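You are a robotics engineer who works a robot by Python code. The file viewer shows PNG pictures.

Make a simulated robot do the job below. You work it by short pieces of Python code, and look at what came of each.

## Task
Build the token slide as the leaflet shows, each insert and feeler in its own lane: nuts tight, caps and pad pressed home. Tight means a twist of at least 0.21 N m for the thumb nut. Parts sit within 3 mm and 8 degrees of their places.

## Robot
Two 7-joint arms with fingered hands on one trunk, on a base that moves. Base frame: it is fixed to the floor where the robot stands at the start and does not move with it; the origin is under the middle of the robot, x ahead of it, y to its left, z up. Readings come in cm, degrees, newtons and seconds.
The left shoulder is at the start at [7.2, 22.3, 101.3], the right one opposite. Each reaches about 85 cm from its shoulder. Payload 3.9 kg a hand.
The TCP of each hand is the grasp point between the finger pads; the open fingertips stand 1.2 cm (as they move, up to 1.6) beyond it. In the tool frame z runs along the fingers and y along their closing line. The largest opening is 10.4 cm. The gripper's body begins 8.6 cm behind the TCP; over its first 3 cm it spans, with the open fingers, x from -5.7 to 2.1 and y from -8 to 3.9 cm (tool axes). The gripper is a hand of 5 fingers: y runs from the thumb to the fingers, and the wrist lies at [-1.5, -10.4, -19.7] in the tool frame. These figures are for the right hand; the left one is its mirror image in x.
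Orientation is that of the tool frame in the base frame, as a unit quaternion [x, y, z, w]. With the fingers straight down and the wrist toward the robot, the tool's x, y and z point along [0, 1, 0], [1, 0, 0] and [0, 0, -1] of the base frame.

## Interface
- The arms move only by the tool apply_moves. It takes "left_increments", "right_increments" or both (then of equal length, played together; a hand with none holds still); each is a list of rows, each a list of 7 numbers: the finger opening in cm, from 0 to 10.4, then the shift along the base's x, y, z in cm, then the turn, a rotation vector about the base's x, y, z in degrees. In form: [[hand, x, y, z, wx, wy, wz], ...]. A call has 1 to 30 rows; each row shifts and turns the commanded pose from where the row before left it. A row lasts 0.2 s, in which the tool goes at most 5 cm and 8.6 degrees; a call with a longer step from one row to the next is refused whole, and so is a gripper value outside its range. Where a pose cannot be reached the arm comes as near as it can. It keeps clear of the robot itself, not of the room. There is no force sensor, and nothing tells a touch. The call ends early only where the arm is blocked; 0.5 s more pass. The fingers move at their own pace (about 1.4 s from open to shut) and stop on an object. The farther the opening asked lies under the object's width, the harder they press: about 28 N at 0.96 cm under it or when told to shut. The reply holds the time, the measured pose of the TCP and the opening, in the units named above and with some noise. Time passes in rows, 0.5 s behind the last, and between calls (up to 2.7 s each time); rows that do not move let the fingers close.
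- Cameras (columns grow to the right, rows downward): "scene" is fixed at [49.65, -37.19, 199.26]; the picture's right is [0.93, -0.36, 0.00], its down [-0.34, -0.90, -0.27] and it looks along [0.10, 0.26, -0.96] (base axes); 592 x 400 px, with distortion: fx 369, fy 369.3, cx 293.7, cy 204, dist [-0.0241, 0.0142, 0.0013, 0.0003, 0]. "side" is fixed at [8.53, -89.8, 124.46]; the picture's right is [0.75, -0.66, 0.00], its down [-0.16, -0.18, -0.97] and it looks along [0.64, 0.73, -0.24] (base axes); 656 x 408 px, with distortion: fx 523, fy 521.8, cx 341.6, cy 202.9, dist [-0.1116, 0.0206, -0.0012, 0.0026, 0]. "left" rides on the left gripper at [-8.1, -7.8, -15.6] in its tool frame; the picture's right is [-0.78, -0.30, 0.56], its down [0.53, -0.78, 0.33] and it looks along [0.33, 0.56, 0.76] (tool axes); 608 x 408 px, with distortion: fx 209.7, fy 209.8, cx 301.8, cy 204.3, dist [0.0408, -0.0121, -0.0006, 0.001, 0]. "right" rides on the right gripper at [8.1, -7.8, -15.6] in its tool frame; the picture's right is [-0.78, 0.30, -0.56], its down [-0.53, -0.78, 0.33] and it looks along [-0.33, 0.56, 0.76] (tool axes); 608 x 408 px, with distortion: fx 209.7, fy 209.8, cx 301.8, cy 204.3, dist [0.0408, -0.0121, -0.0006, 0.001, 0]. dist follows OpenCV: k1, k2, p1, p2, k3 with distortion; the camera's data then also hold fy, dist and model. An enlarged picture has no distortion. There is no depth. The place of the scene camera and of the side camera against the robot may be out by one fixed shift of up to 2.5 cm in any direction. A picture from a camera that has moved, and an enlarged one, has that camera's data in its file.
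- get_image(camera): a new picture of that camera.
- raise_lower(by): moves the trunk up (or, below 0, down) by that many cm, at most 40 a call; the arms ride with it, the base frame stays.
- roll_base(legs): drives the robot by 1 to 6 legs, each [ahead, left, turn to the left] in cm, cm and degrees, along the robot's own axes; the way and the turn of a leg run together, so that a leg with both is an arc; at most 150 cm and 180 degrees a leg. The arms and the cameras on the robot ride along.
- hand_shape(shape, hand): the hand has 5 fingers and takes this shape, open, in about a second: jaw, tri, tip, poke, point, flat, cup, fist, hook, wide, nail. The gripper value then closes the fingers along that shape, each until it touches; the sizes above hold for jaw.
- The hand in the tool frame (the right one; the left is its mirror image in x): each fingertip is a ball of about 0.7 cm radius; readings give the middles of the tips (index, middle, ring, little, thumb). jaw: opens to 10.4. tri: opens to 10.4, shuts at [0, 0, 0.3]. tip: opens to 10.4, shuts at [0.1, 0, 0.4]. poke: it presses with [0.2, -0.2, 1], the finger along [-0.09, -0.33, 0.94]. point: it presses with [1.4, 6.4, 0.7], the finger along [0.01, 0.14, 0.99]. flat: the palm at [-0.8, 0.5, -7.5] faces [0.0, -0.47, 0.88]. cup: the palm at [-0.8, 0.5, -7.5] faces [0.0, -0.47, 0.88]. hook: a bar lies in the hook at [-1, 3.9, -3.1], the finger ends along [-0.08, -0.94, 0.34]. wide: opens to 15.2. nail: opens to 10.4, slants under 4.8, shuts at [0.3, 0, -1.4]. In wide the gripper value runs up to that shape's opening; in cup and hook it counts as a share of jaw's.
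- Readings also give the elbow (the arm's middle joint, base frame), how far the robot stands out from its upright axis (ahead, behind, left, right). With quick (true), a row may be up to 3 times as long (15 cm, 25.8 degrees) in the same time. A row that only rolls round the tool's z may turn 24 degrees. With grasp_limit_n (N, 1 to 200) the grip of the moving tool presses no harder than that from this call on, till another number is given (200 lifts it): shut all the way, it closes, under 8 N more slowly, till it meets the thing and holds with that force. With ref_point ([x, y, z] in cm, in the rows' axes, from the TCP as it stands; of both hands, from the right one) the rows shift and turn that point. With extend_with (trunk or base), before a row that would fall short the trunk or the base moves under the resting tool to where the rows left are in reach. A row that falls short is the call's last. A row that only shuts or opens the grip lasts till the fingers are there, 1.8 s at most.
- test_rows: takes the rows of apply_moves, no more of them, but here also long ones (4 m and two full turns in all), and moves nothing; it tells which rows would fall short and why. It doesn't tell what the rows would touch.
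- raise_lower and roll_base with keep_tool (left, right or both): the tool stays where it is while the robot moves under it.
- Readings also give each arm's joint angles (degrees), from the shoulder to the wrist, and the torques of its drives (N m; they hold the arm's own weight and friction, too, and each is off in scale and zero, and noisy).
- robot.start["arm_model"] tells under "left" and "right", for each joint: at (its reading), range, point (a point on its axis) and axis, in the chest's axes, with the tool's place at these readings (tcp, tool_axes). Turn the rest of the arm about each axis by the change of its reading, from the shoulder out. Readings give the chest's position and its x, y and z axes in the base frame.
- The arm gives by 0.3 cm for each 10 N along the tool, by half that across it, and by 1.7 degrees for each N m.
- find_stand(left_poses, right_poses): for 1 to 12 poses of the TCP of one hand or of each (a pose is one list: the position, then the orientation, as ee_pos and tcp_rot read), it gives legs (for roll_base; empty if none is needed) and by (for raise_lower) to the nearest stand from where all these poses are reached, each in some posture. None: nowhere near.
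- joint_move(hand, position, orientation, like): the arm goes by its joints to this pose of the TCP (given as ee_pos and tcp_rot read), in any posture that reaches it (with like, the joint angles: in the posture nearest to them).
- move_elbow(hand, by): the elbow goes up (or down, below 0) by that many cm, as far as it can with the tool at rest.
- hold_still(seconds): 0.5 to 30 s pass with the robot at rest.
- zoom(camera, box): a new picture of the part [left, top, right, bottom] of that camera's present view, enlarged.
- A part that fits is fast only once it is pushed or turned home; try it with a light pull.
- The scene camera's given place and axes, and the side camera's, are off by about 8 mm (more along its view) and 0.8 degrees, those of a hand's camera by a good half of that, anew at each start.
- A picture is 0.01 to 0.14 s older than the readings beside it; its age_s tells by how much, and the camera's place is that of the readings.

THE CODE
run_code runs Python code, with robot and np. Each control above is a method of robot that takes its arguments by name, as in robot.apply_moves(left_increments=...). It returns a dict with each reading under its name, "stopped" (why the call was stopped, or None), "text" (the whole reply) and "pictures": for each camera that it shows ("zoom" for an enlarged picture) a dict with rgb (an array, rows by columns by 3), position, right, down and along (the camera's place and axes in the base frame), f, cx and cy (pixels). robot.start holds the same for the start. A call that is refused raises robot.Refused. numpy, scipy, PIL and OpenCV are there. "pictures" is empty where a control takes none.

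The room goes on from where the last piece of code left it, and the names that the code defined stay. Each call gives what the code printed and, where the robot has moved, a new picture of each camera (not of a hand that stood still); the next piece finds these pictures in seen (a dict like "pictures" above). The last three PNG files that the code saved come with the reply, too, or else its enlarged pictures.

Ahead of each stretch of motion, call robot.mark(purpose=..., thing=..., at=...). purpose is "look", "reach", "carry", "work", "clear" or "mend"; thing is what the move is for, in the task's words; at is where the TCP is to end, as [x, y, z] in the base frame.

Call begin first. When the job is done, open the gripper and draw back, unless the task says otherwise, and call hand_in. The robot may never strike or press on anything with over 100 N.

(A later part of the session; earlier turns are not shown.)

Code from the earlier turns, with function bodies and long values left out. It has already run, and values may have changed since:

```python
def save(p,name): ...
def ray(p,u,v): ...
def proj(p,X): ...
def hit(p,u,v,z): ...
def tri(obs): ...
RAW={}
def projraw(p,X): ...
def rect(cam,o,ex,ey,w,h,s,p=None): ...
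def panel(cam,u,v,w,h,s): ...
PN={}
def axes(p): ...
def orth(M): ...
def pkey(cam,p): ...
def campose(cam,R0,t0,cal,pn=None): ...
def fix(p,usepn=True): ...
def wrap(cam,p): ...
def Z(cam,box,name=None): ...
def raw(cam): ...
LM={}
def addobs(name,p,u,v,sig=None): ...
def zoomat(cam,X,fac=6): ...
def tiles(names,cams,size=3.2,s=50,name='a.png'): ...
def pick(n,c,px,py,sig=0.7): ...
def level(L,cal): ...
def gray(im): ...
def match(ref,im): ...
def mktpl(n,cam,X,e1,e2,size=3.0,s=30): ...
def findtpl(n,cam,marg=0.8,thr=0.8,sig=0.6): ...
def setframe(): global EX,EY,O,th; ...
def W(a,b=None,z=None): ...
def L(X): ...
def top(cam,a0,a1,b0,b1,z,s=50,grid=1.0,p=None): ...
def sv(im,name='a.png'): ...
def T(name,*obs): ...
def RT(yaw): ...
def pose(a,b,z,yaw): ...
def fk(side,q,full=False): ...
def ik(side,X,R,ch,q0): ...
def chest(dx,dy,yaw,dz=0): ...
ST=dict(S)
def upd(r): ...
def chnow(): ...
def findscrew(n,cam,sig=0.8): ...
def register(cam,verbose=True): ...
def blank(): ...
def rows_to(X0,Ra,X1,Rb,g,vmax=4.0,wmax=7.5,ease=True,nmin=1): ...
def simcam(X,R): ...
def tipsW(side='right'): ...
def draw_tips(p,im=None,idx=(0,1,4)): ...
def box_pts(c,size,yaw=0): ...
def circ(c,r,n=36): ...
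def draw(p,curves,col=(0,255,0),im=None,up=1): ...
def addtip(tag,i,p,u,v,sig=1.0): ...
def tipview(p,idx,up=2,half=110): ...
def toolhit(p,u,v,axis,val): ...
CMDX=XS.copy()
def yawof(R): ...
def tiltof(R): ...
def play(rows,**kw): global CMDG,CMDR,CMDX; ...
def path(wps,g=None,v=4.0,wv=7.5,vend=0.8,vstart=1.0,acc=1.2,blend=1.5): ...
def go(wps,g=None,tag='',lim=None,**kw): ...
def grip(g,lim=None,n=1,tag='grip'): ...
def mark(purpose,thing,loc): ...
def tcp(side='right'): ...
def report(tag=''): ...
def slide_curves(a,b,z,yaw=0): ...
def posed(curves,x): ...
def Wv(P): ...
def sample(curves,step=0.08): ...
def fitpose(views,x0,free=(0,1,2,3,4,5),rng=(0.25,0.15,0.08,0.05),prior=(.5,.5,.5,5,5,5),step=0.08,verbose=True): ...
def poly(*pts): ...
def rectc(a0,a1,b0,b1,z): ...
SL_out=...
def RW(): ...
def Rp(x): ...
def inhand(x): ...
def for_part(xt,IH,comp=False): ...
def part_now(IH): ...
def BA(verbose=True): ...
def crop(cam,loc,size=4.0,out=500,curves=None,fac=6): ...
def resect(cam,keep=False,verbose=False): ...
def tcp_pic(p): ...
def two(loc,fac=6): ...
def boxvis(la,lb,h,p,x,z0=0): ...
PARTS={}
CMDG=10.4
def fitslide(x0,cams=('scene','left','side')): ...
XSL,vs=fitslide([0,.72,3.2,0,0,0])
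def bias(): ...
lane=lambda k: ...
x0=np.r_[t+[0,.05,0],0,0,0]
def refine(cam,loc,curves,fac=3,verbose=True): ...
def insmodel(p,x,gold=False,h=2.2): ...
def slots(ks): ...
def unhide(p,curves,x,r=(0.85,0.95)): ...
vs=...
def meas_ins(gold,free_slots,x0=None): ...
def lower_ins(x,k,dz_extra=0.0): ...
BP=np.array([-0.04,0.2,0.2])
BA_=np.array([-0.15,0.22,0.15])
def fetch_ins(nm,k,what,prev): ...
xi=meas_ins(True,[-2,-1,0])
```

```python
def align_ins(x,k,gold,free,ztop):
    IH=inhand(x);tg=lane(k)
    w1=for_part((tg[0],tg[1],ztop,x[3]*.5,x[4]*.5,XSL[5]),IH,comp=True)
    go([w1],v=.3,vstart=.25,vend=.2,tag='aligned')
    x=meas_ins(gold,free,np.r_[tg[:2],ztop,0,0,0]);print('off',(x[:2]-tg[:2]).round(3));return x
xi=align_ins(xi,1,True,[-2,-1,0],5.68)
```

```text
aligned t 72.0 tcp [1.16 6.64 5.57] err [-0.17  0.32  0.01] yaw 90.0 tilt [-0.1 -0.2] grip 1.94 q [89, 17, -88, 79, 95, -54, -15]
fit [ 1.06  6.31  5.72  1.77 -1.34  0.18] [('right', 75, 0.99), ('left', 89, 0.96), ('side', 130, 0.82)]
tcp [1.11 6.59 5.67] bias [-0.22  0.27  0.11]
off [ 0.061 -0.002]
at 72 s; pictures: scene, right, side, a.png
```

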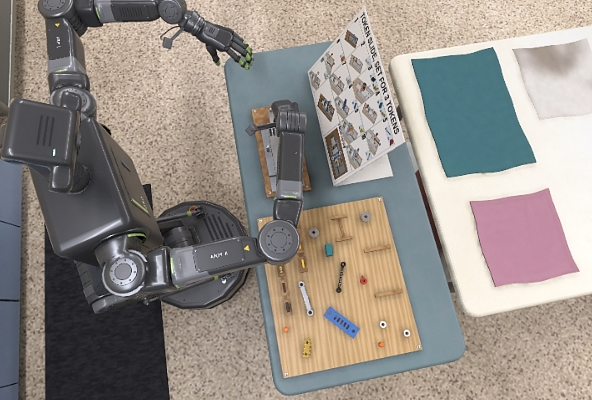

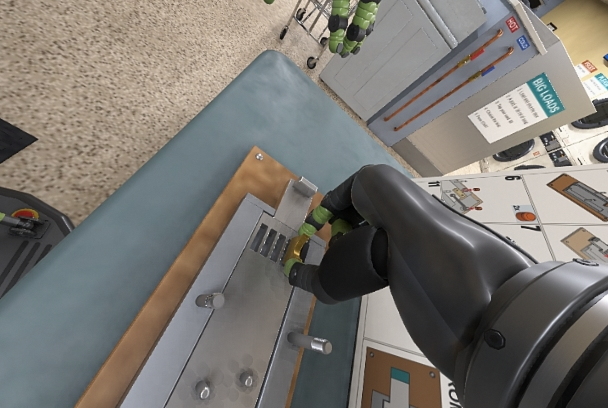

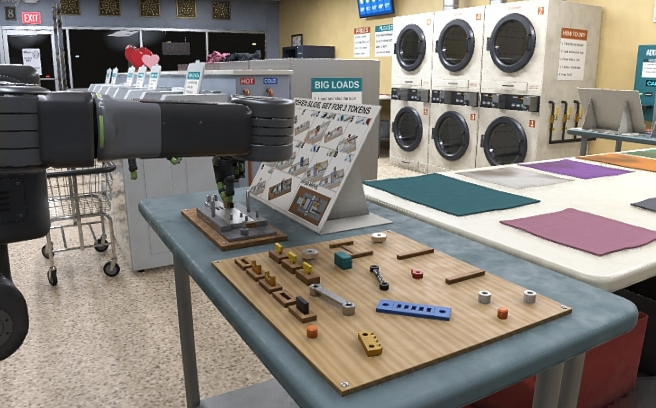

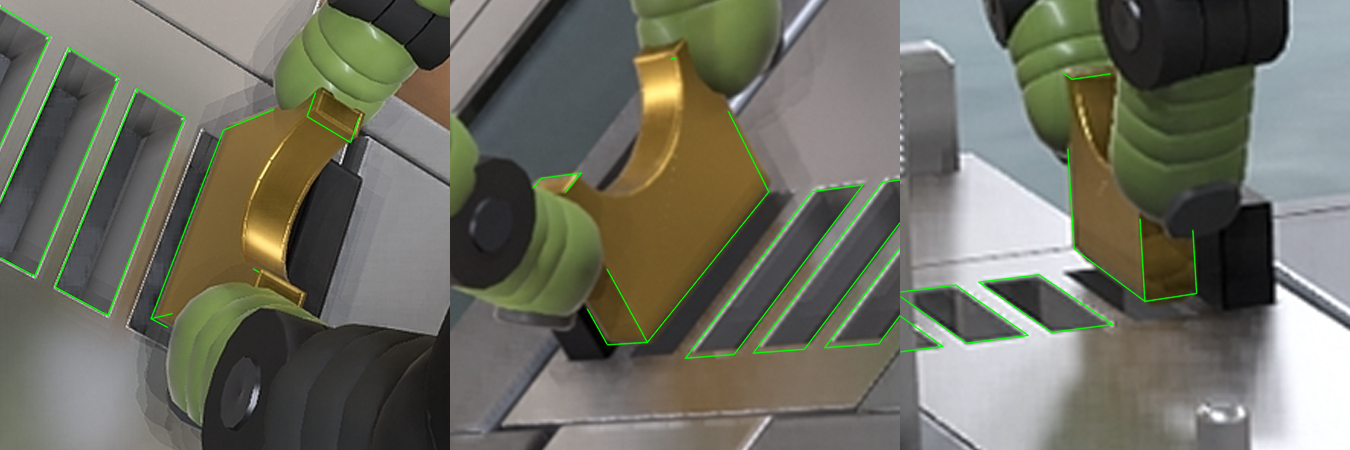

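```python
def foot(x,h): return posed([np.array([[0,0,-h]])],x)[0][0]
def lower_ins(x,k,zend=2.12,h=2.25):
    tg=lane(k);f=foot(x,h);d=np.r_[tg[:2]-f[:2],0];print('foot',f.round(2),'corr',d.round(2))
    c=L(CMDX);dz=zend-f[2]
    dw=RW()@d;n=int(np.ceil(abs(dz)/.35));lead=max(0,f[2]-3.45)
    rows=[[0]+[float(v) for v in dw+[0,0,-lead*.6]]+[0,0,0],[0,0,0,float(-lead*.4-.05),0,0,0]]
    rest=dz+lead+.05;n=int(np.ceil(abs(rest)/.3));rows+=[[0,0,0,float(rest/n),0,0,0]]*n
    play(rows);report('lowered');print(ST['right_fingertips'][0],ST['right_fingertips'][4])
    raw('left');sv(np.hstack([crop(c,(tg[0],tg[1],3.8),5.5,400,fac=5 if c=='right' else 6) for c in ('right','left','side')]),'b.png')
lower_ins(xi,1)
```

```text
foot [1.12 6.38 3.48] corr [-0.11 -0.07  0.  ]
lowered t 73.6 tcp [1.14 6.5  4.4 ] err [-0.07  0.25  0.2 ] yaw 90.0 tilt [-0.1 -0.3] grip 1.94 q [87, 17, -89, 78, 95, -52, -16]
[0.02, 1.63, 0.39] [0.08, -1.97, 0.25]
at 74 s; pictures: scene, right, side, b.png
```

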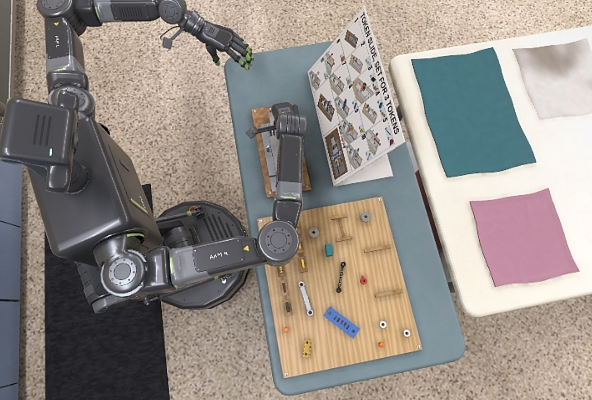

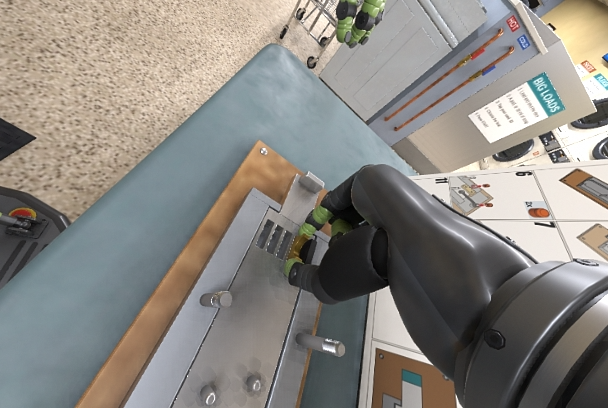

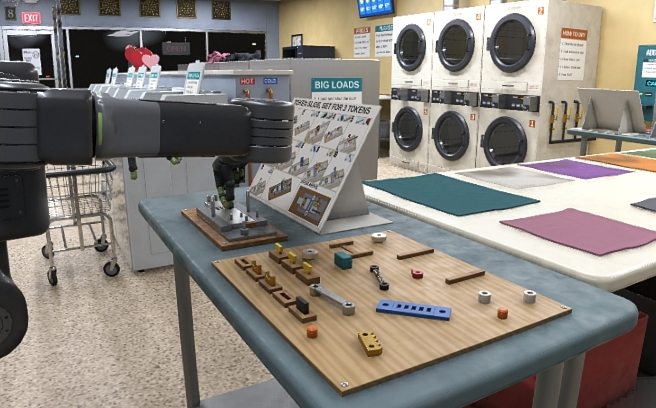

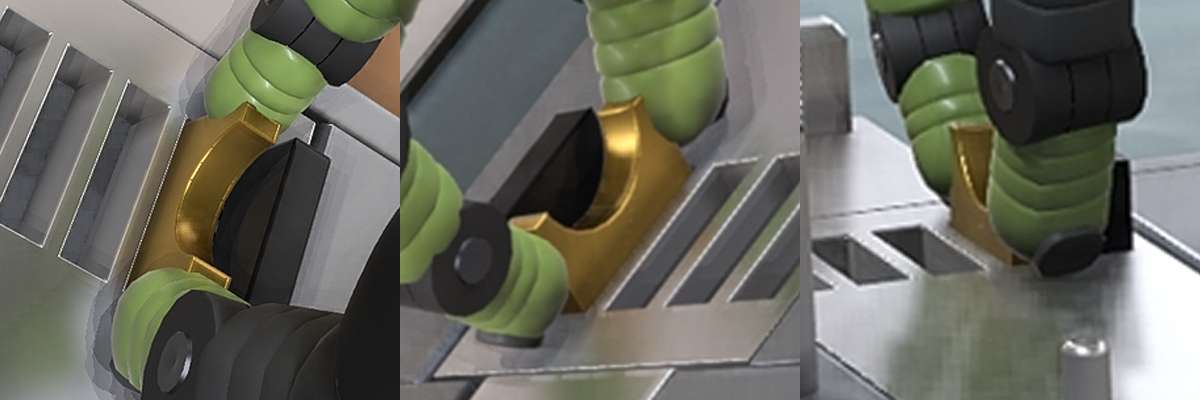

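```python
BP=np.array([-0.04,0.28,0.2]);BA_=np.array([-0.24,0.22,0.35])
fetch_ins('g2',0,'token insert','token insert')
xi=meas_ins(True,[-2,-1]);print(foot(xi,2.25)-lane(0))
```

```text
at part t 80.0 tcp [ -6.41 -30.75   3.08] err [0.05 0.19 0.06] yaw 89.9 tilt [-0.1  0.1] grip 3.68 q [77, 83, -84, 121, 110, -55, -46]
grip 2.23 [-0.02, 1.73, 0.37] [0.0, -1.85, 0.3]
hover t 85.7 tcp [0.41 6.36 5.7 ] err [0.21 0.25 0.  ] yaw 90.0 tilt [-0.1  0.1] grip 2.22 q [89, 17, -89, 81, 95, -54, -13]
fit [0.29 6.33 5.89 0.06 0.41 0.03] [('right', 45, 0.89), ('left', 76, 0.87), ('side', 115, 0.9)]
tcp [0.17 6.38 5.78] bias [-0.02  0.27  0.08]
[0.32  0.026 0.406]
at 86 s; pictures: scene, right, side, a.png
```

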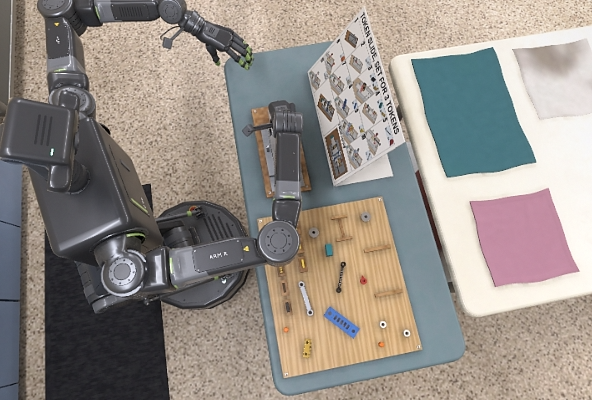

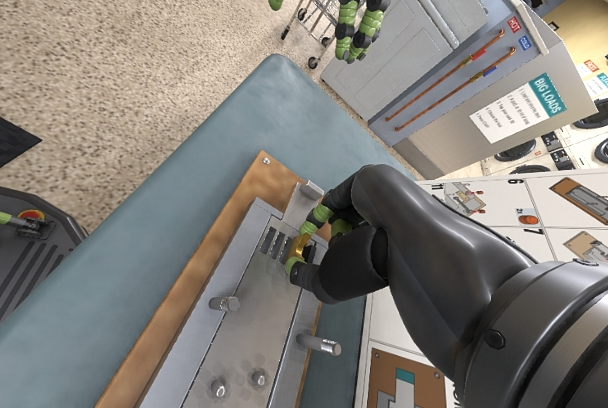

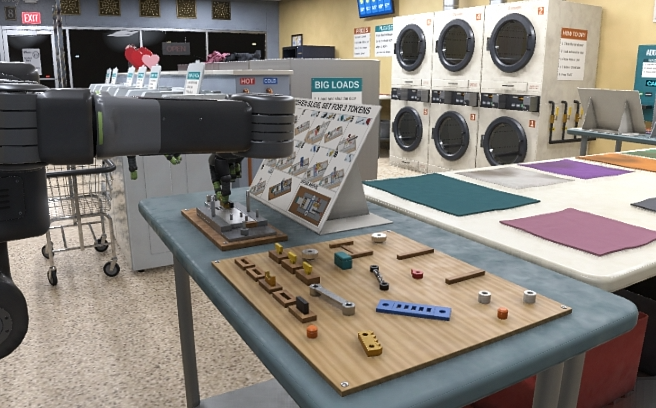

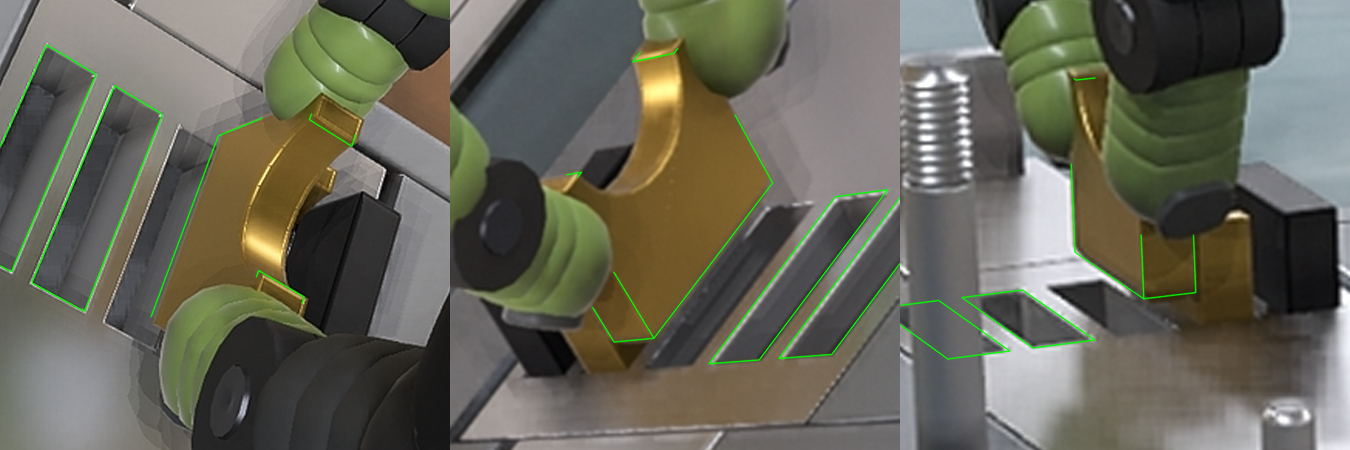

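```python
def shift(d,g=None):
    dw=RW()@np.array(d,float);play([[CMDG if g is None else g]+[float(v) for v in dw]+[0,0,0]])
def place_ins(x,k,gold,free):
    tg=lane(k)
    for it in range(3):
        f=foot(x,2.25);d=tg[:2]-f[:2];print('off',(-d).round(3),'height',round(f[2]-3.23,2))
        if np.abs(d).max()<0.12: lower_ins(x,k);return True
        zt=3.23+(0.2 if gold else 0.35)
        shift([d[0],d[1],zt-f[2]]);raw('right')
        x=meas_ins(gold,free,np.r_[x[:2]+d,zt+2.25,0,0,0])
    return False
place_ins(xi,0,True,[-2,-1])
```

```text
off [0.32  0.026] height 0.41
fit [-0.09  6.16  5.7   1.62  0.41  0.07] [('right', 40, 0.85), ('left', 83, 0.83), ('side', 106, 0.94)]
tcp [-0.22  6.24  5.62] bias [-0.1   0.15  0.13]
off [-0.058 -0.088] height 0.22
foot [-0.1   6.22  3.45] corr [0.06 0.09 0.  ]
lowered t 87.7 tcp [-0.14  6.31  4.45] err [-0.07  0.13  0.29] yaw 89.9 tilt [-0.1 -0.1] grip 2.22 q [88, 17, -89, 82, 93, -52, -13]
[-0.07, 1.68, 0.34] [0.0, -1.9, 0.34]
at 88 s; pictures: scene, right, side, a.png, b.png
```

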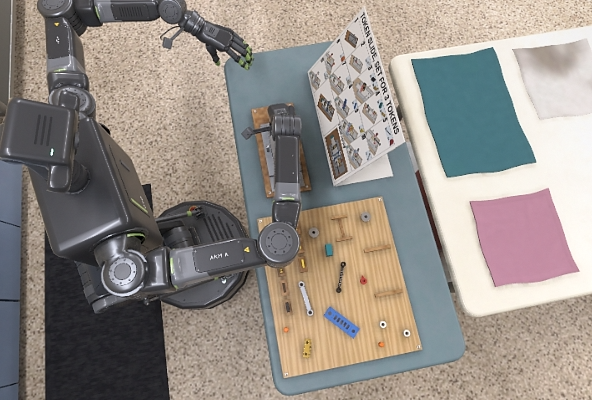

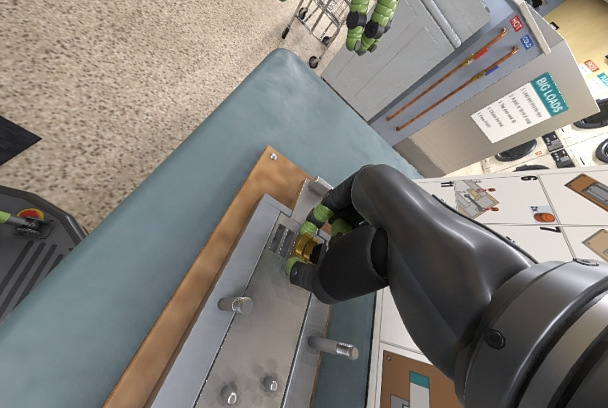

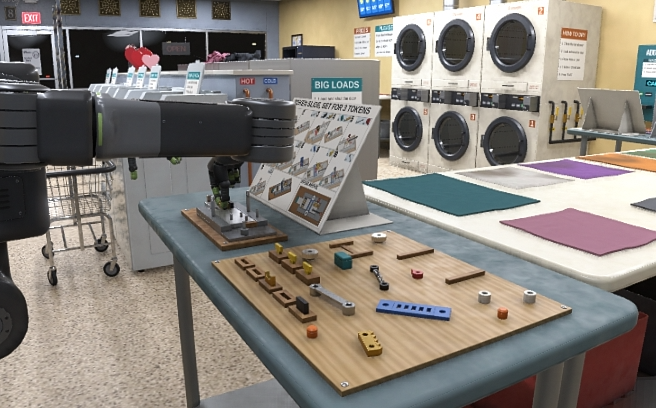

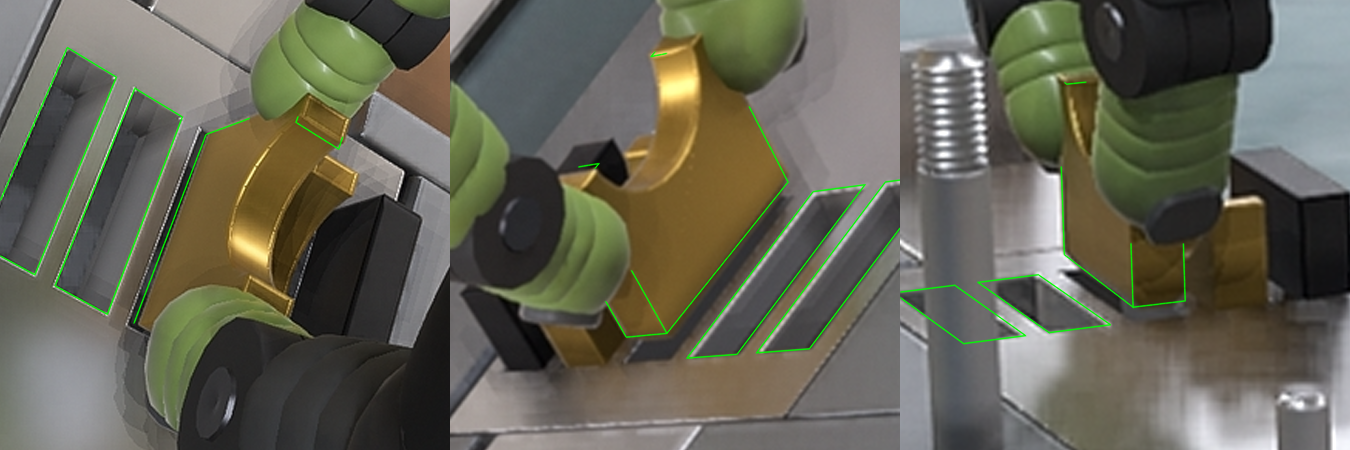

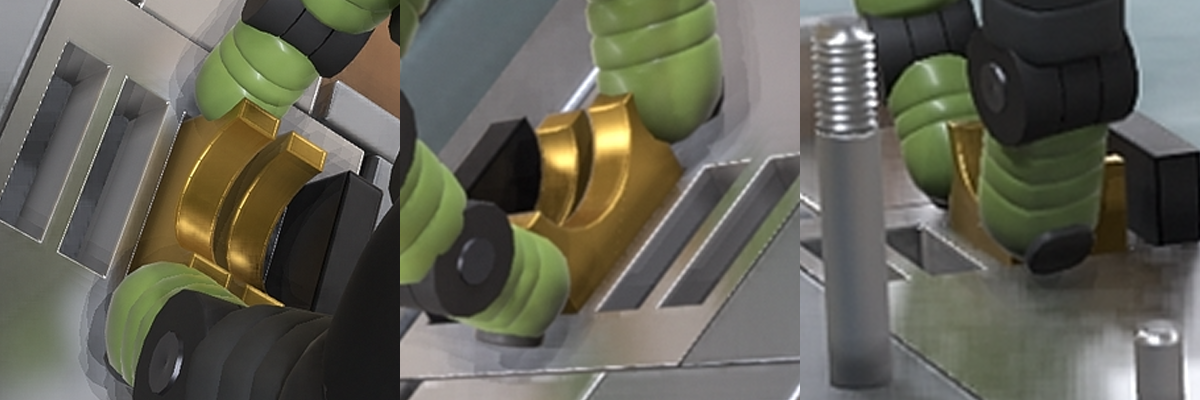

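```python
BP=np.array([-0.04,0.22,0.17]);BA_=np.array([-0.1,0.2,0.25])
fetch_ins('k2',-1,'blank insert','token insert')
xi=meas_ins(False,[-2]);print(foot(xi,2.25)-lane(-1))
```

```text
at part t 94.9 tcp [ -6.59 -47.26   3.12] err [-0.13  0.12  0.07] yaw 90.0 tilt [-0.1  0. ] grip 3.46 q [79, 100, -87, 107, 126, -69, -78]
grip 1.83 [0.06, 1.78, 0.53] [-0.02, -1.86, 0.36]
Traceback (most recent call last):
  File "code61", line 3, in <module>
    fetch_ins('k2',-1,'blank insert','token insert')
    ~~~~~~~~~^^^^^^^^^^^^^^^^^^^^^^^^^^^^^^^^^^^^^^^
  File "code56", line 11, in fetch_ins
    assert 1.9<ST['right_grip_width']<2.8
           ^^^^^^^^^^^^^^^^^^^^^^^^^^^^^^
AssertionError
at 96 s; pictures: scene, right, side
```

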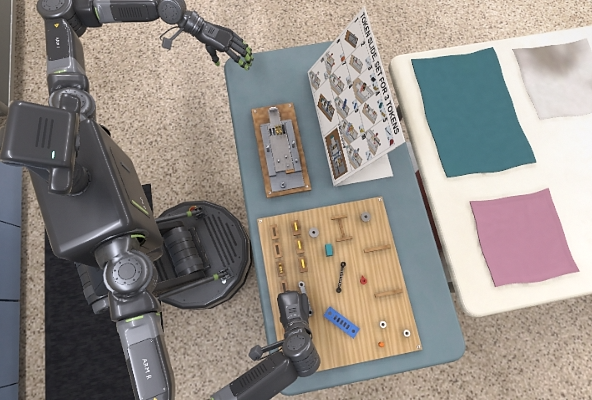

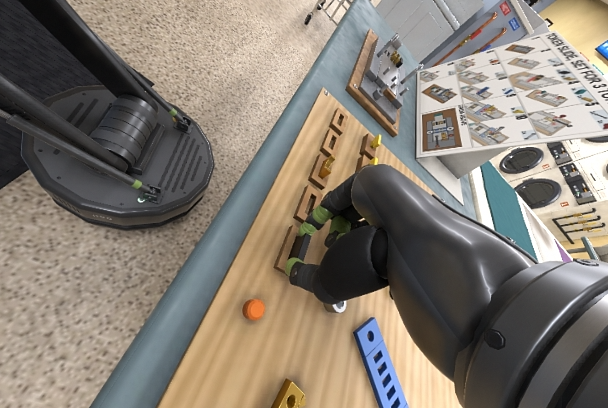

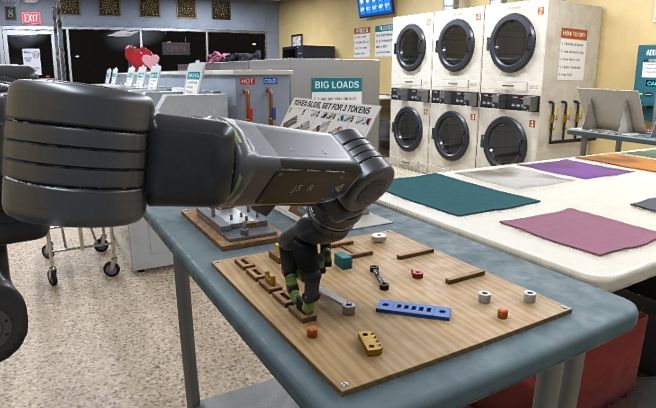

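```python
def sep(): return ST['right_fingertips'][0][1]-ST['right_fingertips'][4][1]-1.4
raw('scene');resect('left')
def check_ins(k,gold):
    x0=np.r_[lane(k)[:2],4.4,0,0,0];vs=[]
    for c in ('scene','left'):
        p=zoomat(c,W(x0[:3]));vs.append((p,(rectc(-.325,.325,-1.3,-.97,0)+rectc(-.325,.325,.97,1.3,0)) if gold else rectc(-.325,.325,-1.3,1.3,0)))
    return fitpose(vs,x0,free=(0,1,2),step=.03,rng=(.15,.08,.04))
for k,g in ((2,0),(1,1),(0,1)): check_ins(k,g)
sv(np.hstack([crop(c,(0,6.3,3.8),7,450) for c in ('scene','left')]),'b.png')
def carry_ins(k,what):
    g=L(CMDX);tg=lane(k);mark('carry',what,tg+[0,0,1.2])
    go([(g+[0,0,3.5],90),((g[0]+2,g[1]+7,10.8),90),((tg[0],-3,11.3),90),((tg[0],tg[1]-.2,10.8),90),(np.array([tg[0],tg[1]+.03,6.05])-BA_,90)],blend=2.5,vend=.6,vstart=.6,tag='hover')
def fetch_ins(nm,k,what,prev):
    x=PARTS[nm];c=L(CMDX)
    mark('clear',prev,c+[0,0,3])
    play([[3.6,0,0,0.08,0,0,0],[3.6,0,0,0,0,0,0],[3.6,0,0,0,0,0,0]])
    g=np.array([x[0],x[1]+.05,3.22])-BP
    mark('reach',what,g)
    go([(np.r_[c[:2],10.8],90),((c[0]-1,-4,11.2),90),(np.r_[g[:2],8.5],90),(g,90)],g=3.6,blend=2.5,vend=.45,tag='at part')
    play([[0,0,0,0,0,0,0]],grasp_limit_n=10);print('grip',sep(),ST['right_fingertips'][0],ST['right_fingertips'][4])
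    assert 2.0<sep()<2.8
    carry_ins(k,what)
carry_ins(-1,'blank insert')
xi=meas_ins(False,[-2]);print(foot(xi,2.25)-lane(-1))
```

```text
fit [2.07 6.35 4.48 0.   0.   0.  ] [('scene', 147, 0.87), ('left', 163, 0.92)]
fit [0.93 6.35 4.47 0.   0.   0.  ] [('scene', 107, 0.56), ('left', 80, 0.91)]
fit [-0.1   6.28  4.47  0.    0.    0.  ] [('scene', 108, 0.62), ('left', 70, 0.9)]
hover t 101.4 tcp [-1.06  6.47  5.92] err [-0.07  0.33  0.12] yaw 90.0 tilt [-0.   0.2] grip 1.86 q [89, 17, -89, 84, 93, -53, -10]
fit [-0.87  6.35  5.93  0.35  1.67 -1.33] [('right', 84, 1.0), ('left', 132, 0.92), ('side', 111, 0.55)]
tcp [-1.08  6.47  5.92] bias [-0.09  0.34  0.12]
[0.158 0.06  0.447]
at 101 s; pictures: scene, right, side, b.png, a.png
```

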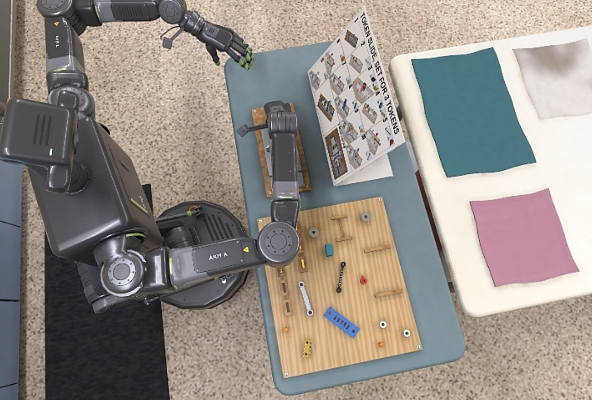

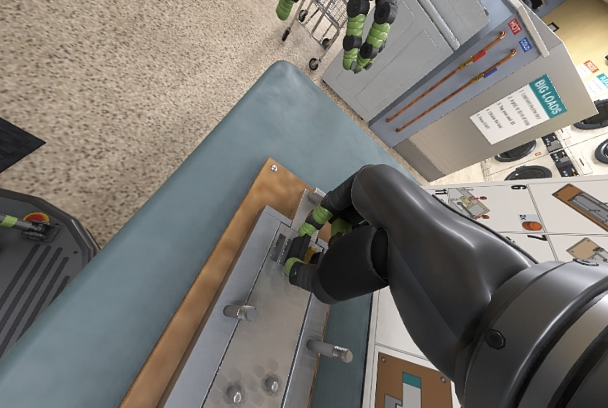

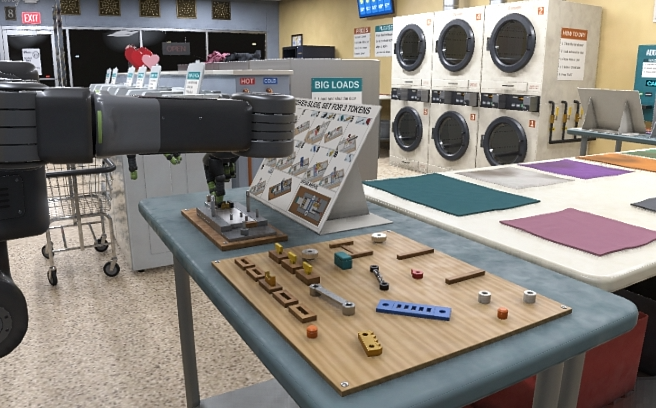

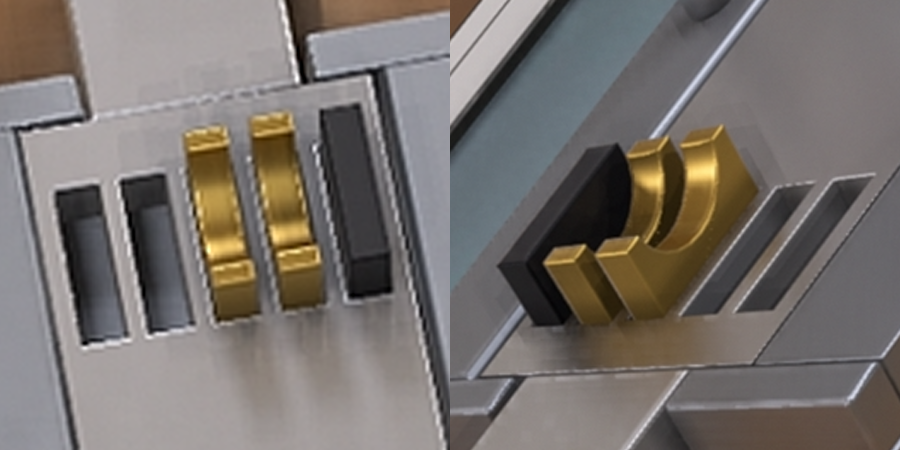

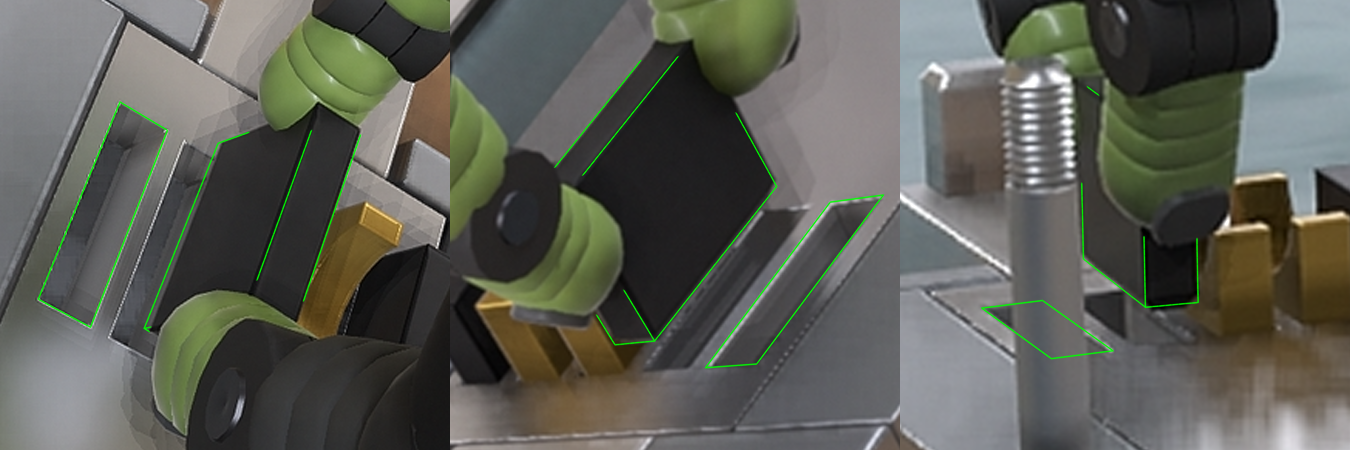

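```python
f=foot(xi,2.25);d=lane(-1)-f;dw=RW()@np.r_[d[:2],-0.12]
play([[0]+[float(v) for v in dw]+[0,0,1.0]]);raw('right')
xi=meas_ins(False,[-2],np.r_[xi[:2]+d[:2],xi[2]-.12,0,0,0])
place_ins(xi,-1,False,[-2])
```

```text
fit [-0.96  6.2   5.76 -0.5   1.28 -1.22] [('right', 113, 0.93), ('left', 167, 0.93), ('side', 86, 0.74)]
tcp [-1.3   6.2   5.96] bias [-0.14  0.12  0.28]
off [ 0.082 -0.126] height 0.28
fit [-1.05  6.25  5.72 -0.53  1.55 -1.55] [('right', 102, 0.97), ('left', 166, 0.9), ('side', 67, 0.57)]
tcp [-1.4   6.16  5.95] bias [-0.16 -0.04  0.2 ]
off [-0.016 -0.074] height 0.24
foot [-1.11  6.23  3.47] corr [0.02 0.07 0.  ]
lowered t 104.3 tcp [-1.38  6.61  5.03] err [-0.16  0.34  0.63] yaw 91.0 tilt [-0.1 -0.1] grip 1.92 q [88, 17, -89, 84, 92, -53, -11]
[-0.04, 1.6, 0.39] [-0.06, -1.93, 0.33]
at 104 s; pictures: scene, right, side, a.png, b.png
```

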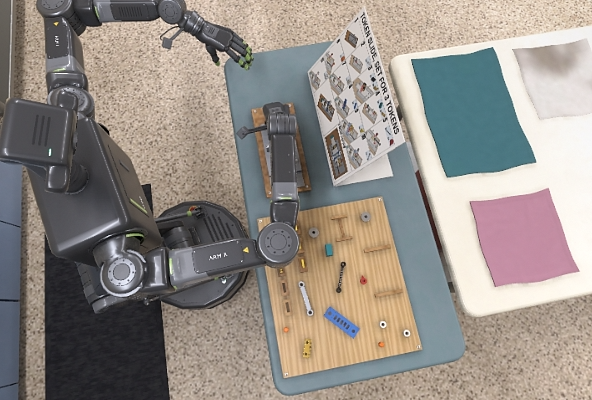

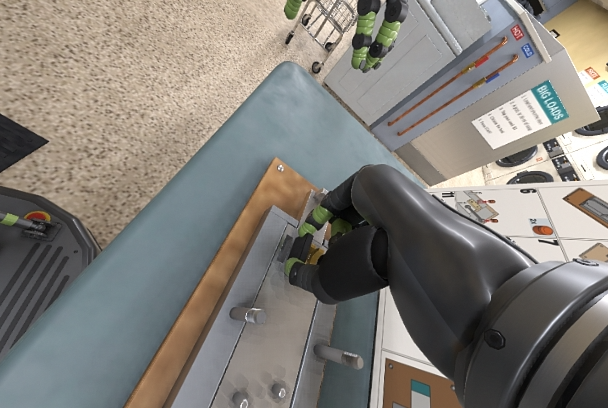

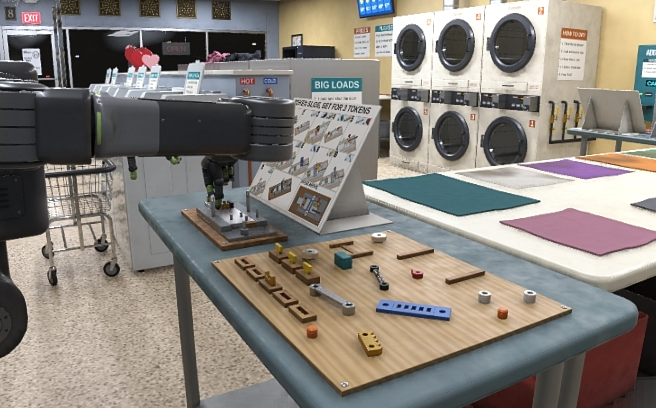

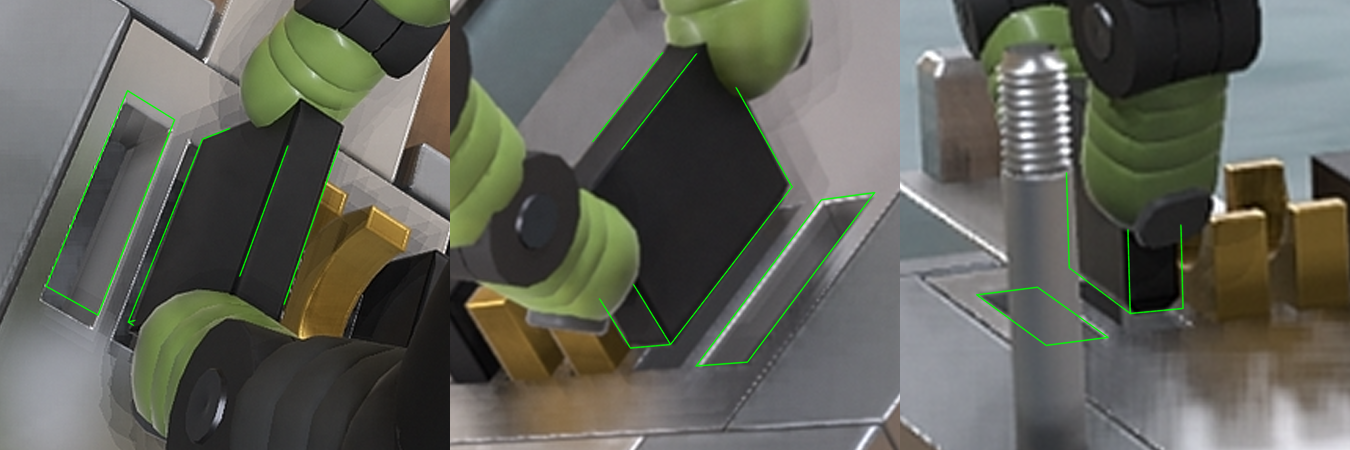

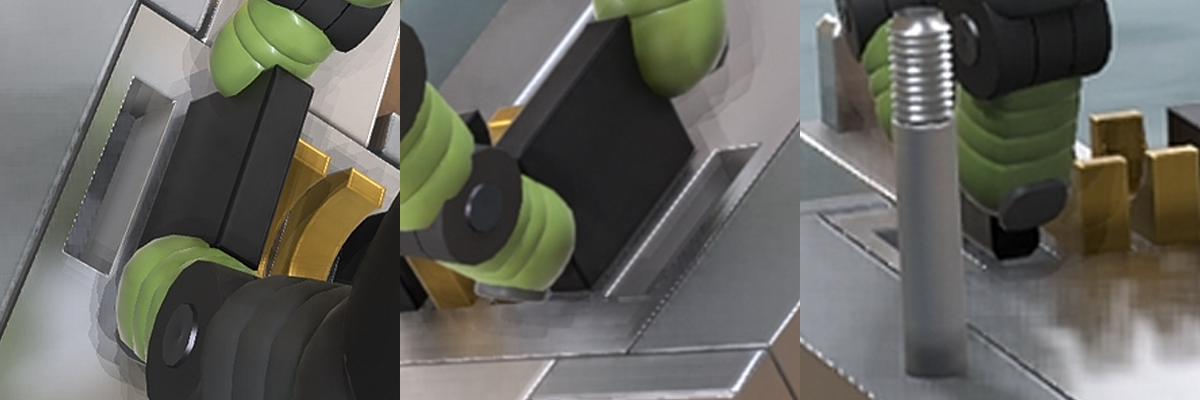

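```python
mark('mend','blank insert',L(CMDX)+[0,0,.8])
shift([0,0,0.75]);report()
resect('right',verbose=True);resect('left',verbose=True)
STAT=poly((-5.07,-8,3.23),(-5.07,9.62,3.23),(-1.85,9.62,3.23),(-1.85,8.82,3.23),(-5.07,8.82,3.23))+poly((-2.88,8.82,3.23),(-2.88,-8,3.23))+poly((2.92,2,3.23),(2.92,-8,3.23))+poly((5.12,2,3.23),(5.12,-8,3.23))
pR=zoomat('right',W(-1,5,3),2);pL=zoomat('left',W(-2,6,3),3)
sv(top('right',-8,6,-7,18,1.23,50,p=pR),'a.png')
sv(draw(pR,STAT+slots([-2])+posed(SL_out,XSL),up=2),'b.png')
sv(top('left',-8,8,-15,18,1.23,40,p=zoomat('left',W(-2,6,1),2)),'c.png')
```

```text
t 105.0 tcp [-1.47  6.53  5.15] err [-0.25  0.25 -0.  ] yaw 91.0 tilt [-0.   0.1] grip 1.87 q [88, 17, -89, 84, 93, -53, -11]
resect right 2 ['S1', 'L6'] pn [-0.05  0.06  0.1 ] [ 0.05  0.01 -0.04] rms 0.16
resect left 10 ['S1', 'S2', 'S4', 'L0', 'L1', 'L3', 'L4', 'L5', 'L7', 'L10'] pn [ 0.1   0.03 -0.06] [ 0.07 -0.01  0.04] rms 0.30
at 105 s; pictures: scene, side, a.png, b.png, c.png
```

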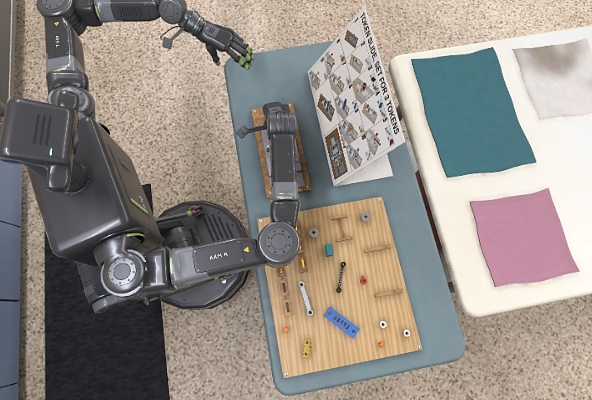

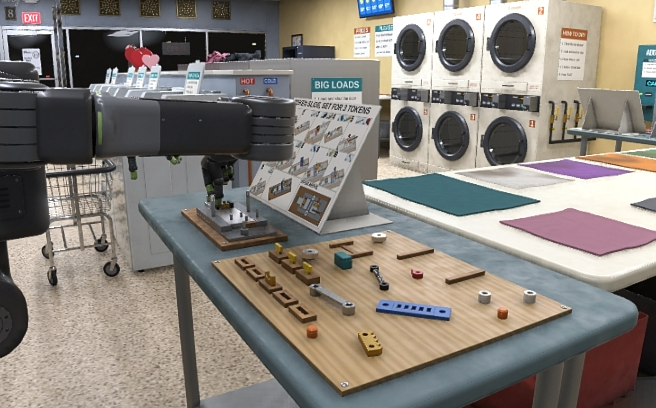

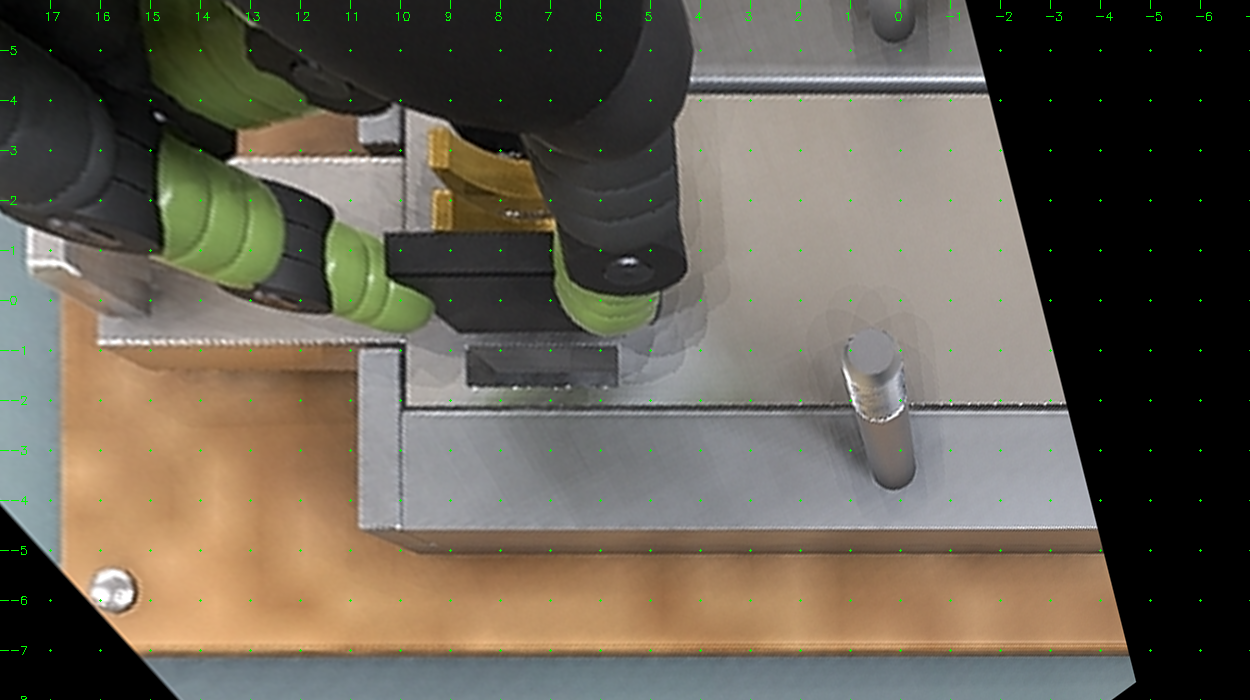

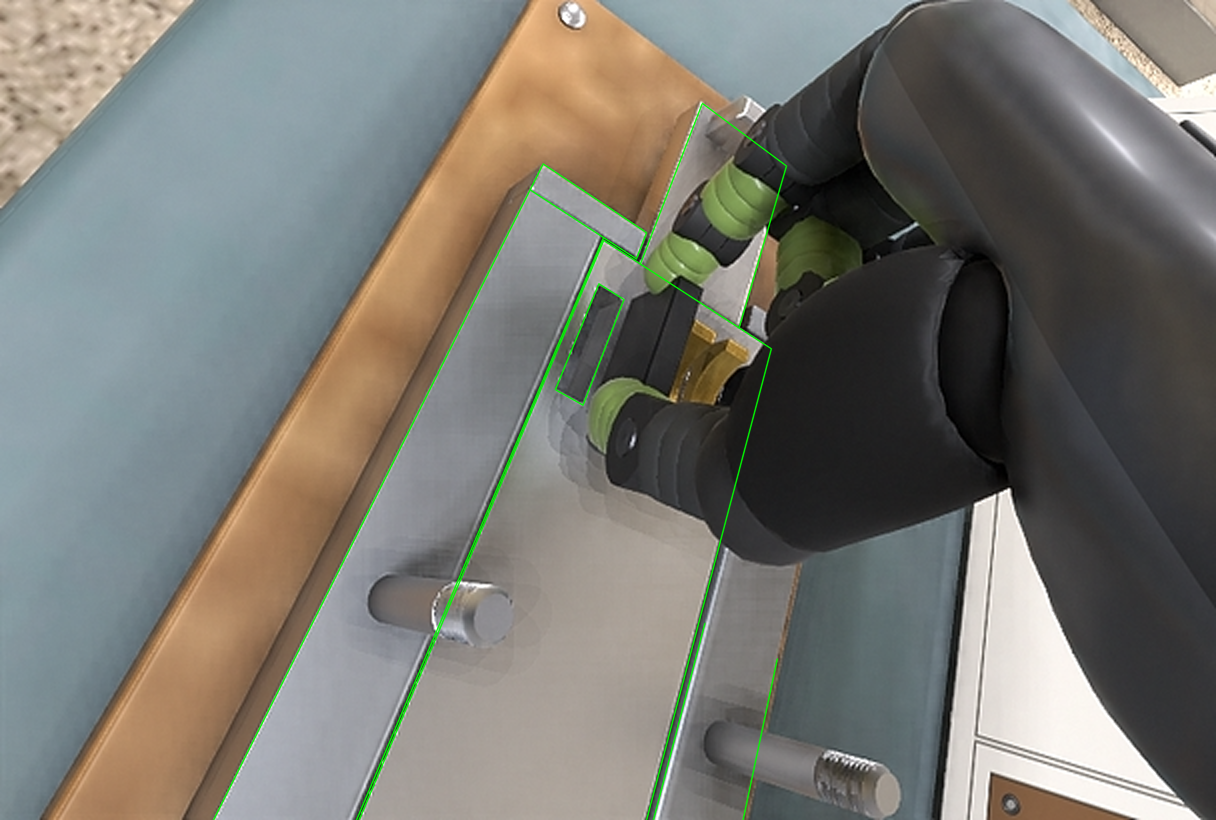

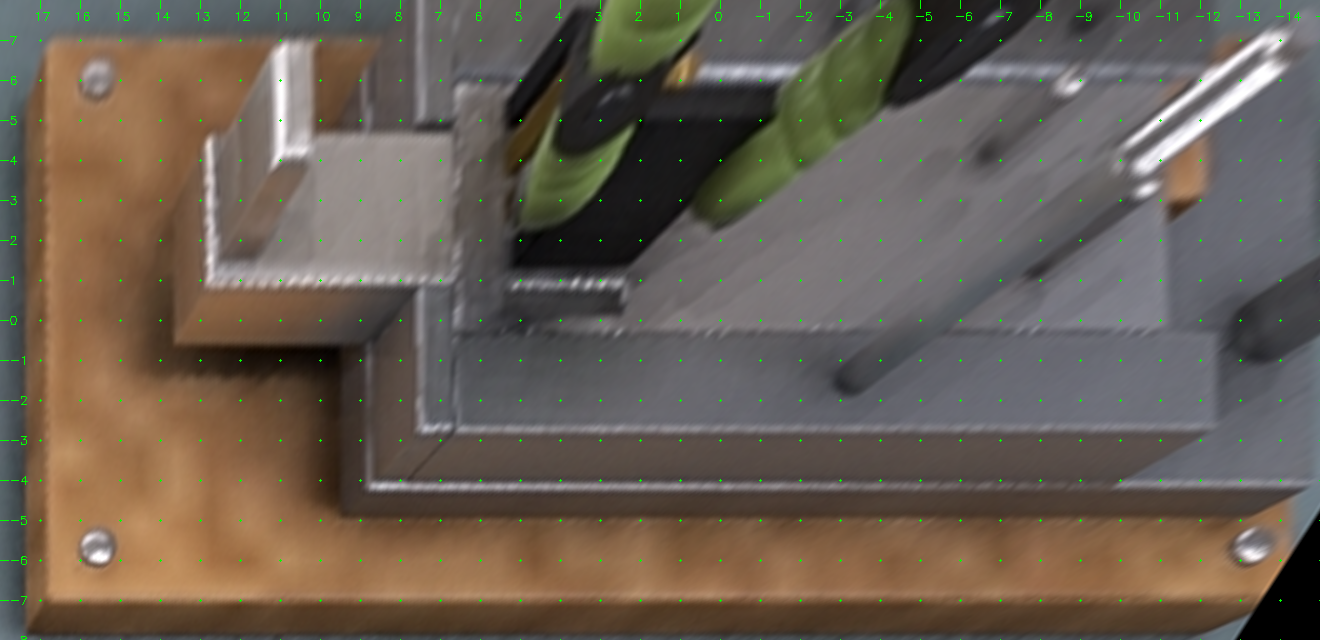

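```python
def refine(cam,loc,curves,fac=2.5,verbose=True,rng=(.25,.12,.07,.04)):
    p=zoomat(cam,W(loc),fac)
    x=fitpose([(p,curves)],np.zeros(6),free=(0,1,2),rng=rng,prior=(.2,.2,.2,1,1,1),step=.06,verbose=False)
    k=RAW[cam]['key'];PN[k]=PN.get(k,np.zeros(6)).copy();PN[k][:3]-=RW()@x[:3];fix(RAW[cam])
    if verbose: print('refine',cam,x[:3].round(3))
LUG=poly((-5.07,5,3.23),(-5.07,9.62,3.23),(-1.85,9.62,3.23),(-1.85,8.82,3.23))
POSTC=circ(L(LM['postN']),.31)+circ(L(LM['postF']),.31)
def reg90(free):
    resect('right');resect('left');raw('side')
    refine('right',(-1,4.5,3.5),STAT[:1]+slots(free)+POSTC+posed(poly((-1.65,9.8,0),(-1.65,13,0)),XSL),2.2)
    refine('left',(-1.5,7,3.2),LUG+slots(free)+posed(poly((-1.65,9.8,0),(-1.65,13.5,0),(1,13.5,0)),XSL),4,rng=(.12,.07,.04))
def meas_ins(gold,free_slots,x0=None,tilt=2):
    reg90(free_slots)
    t=L(tcp()[0])
    if x0 is None: x0=np.r_[t+[0.05,-.05,0.05],0,0,0]
    vs=[]
    for c in ('right','left','side'):
        p=zoomat(c,W(x0[:3]-[0,0,1.2]),5 if c=='right' else 6);vs.append((p,unhide(p,insmodel(p,x0,gold,h=2.25),x0)))
    x=fitpose(vs,x0,rng=(.25,.12,.07,.04),step=.04,prior=(.3,.3,.3,tilt,tilt,tilt))
    sv(np.hstack([crop(p['cam'],x0[:3]-[0,0,1.6],5.5,450,posed(unhide(p,insmodel(p,x,gold,h=2.25),x),x)+slots(free_slots),fac=5 if p['cam']=='right' else 6) for p,_ in vs]),'a.png')
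    print('tcp',t.round(2),'bias',bias().round(2))
    return x
xi=meas_ins(False,[-2],np.array([-1.05,6.45,5.6,0,2,0]),tilt=5);print(foot(xi,2.25)-lane(-1))
```

```text
refine right [-0.006  0.017 -0.041]
refine left [ 0.217 -0.198 -0.219]
fit [-1.09  6.43  5.65 -0.42  5.81 -0.82] [('right', 62, 0.77), ('left', 92, 0.98), ('side', 46, 0.96)]
tcp [-1.52  6.56  5.29] bias [-0.3   0.28  0.14]
[-0.219  0.108  0.181]
at 105 s; pictures: a.png
```

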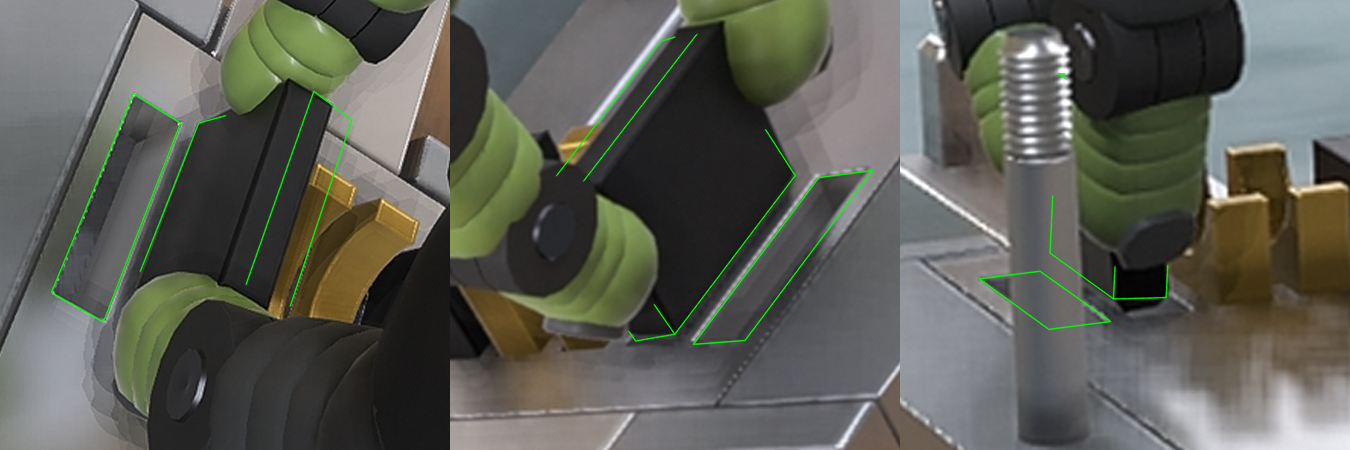

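```python
def refine(cam,loc,curves,fac=2.5,verbose=True,rng=(.25,.12,.07,.04),pr=.2):
    p=zoomat(cam,W(loc),fac)
    x=fitpose([(p,curves)],np.zeros(6),free=(0,1,2),rng=rng,prior=(pr,pr,pr,1,1,1),step=.06,verbose=False)
    k=RAW[cam]['key'];PN[k]=PN.get(k,np.zeros(6)).copy();PN[k][:3]-=RW()@x[:3];fix(RAW[cam])
    if verbose: print('refine',cam,x[:3].round(3))
def reg90(free):
    resect('right');resect('left');raw('side')
    refine('right',(-1,4.5,3.5),STAT[:1]+slots(free)+POSTC+posed(poly((-1.65,9.8,0),(-1.65,13,0)),XSL),2.2)
    refine('left',(-1.5,7,3.2),LUG+slots(free)+posed(poly((-1.65,9.8,0),(-1.65,13.5,0),(1,13.5,0)),XSL),4,rng=(.12,.07,.04),pr=.02)
xi=meas_ins(False,[-2],np.array([-1.33,6.45,5.65,0,0,0]),tilt=4);print(foot(xi,2.25)-lane(-1))
```

```text
refine right [-0.02  -0.012  0.005]
refine left [-0.004  0.003 -0.013]
fit [-1.4   6.44  5.66 -0.87 -3.02 -0.33] [('right', 122, 0.88), ('left', 124, 0.98), ('side', 63, 0.84)]
tcp [-1.51  6.59  5.24] bias [-0.29  0.31  0.09]
[-0.19   0.096  0.18 ]
at 105 s; pictures: a.png
```

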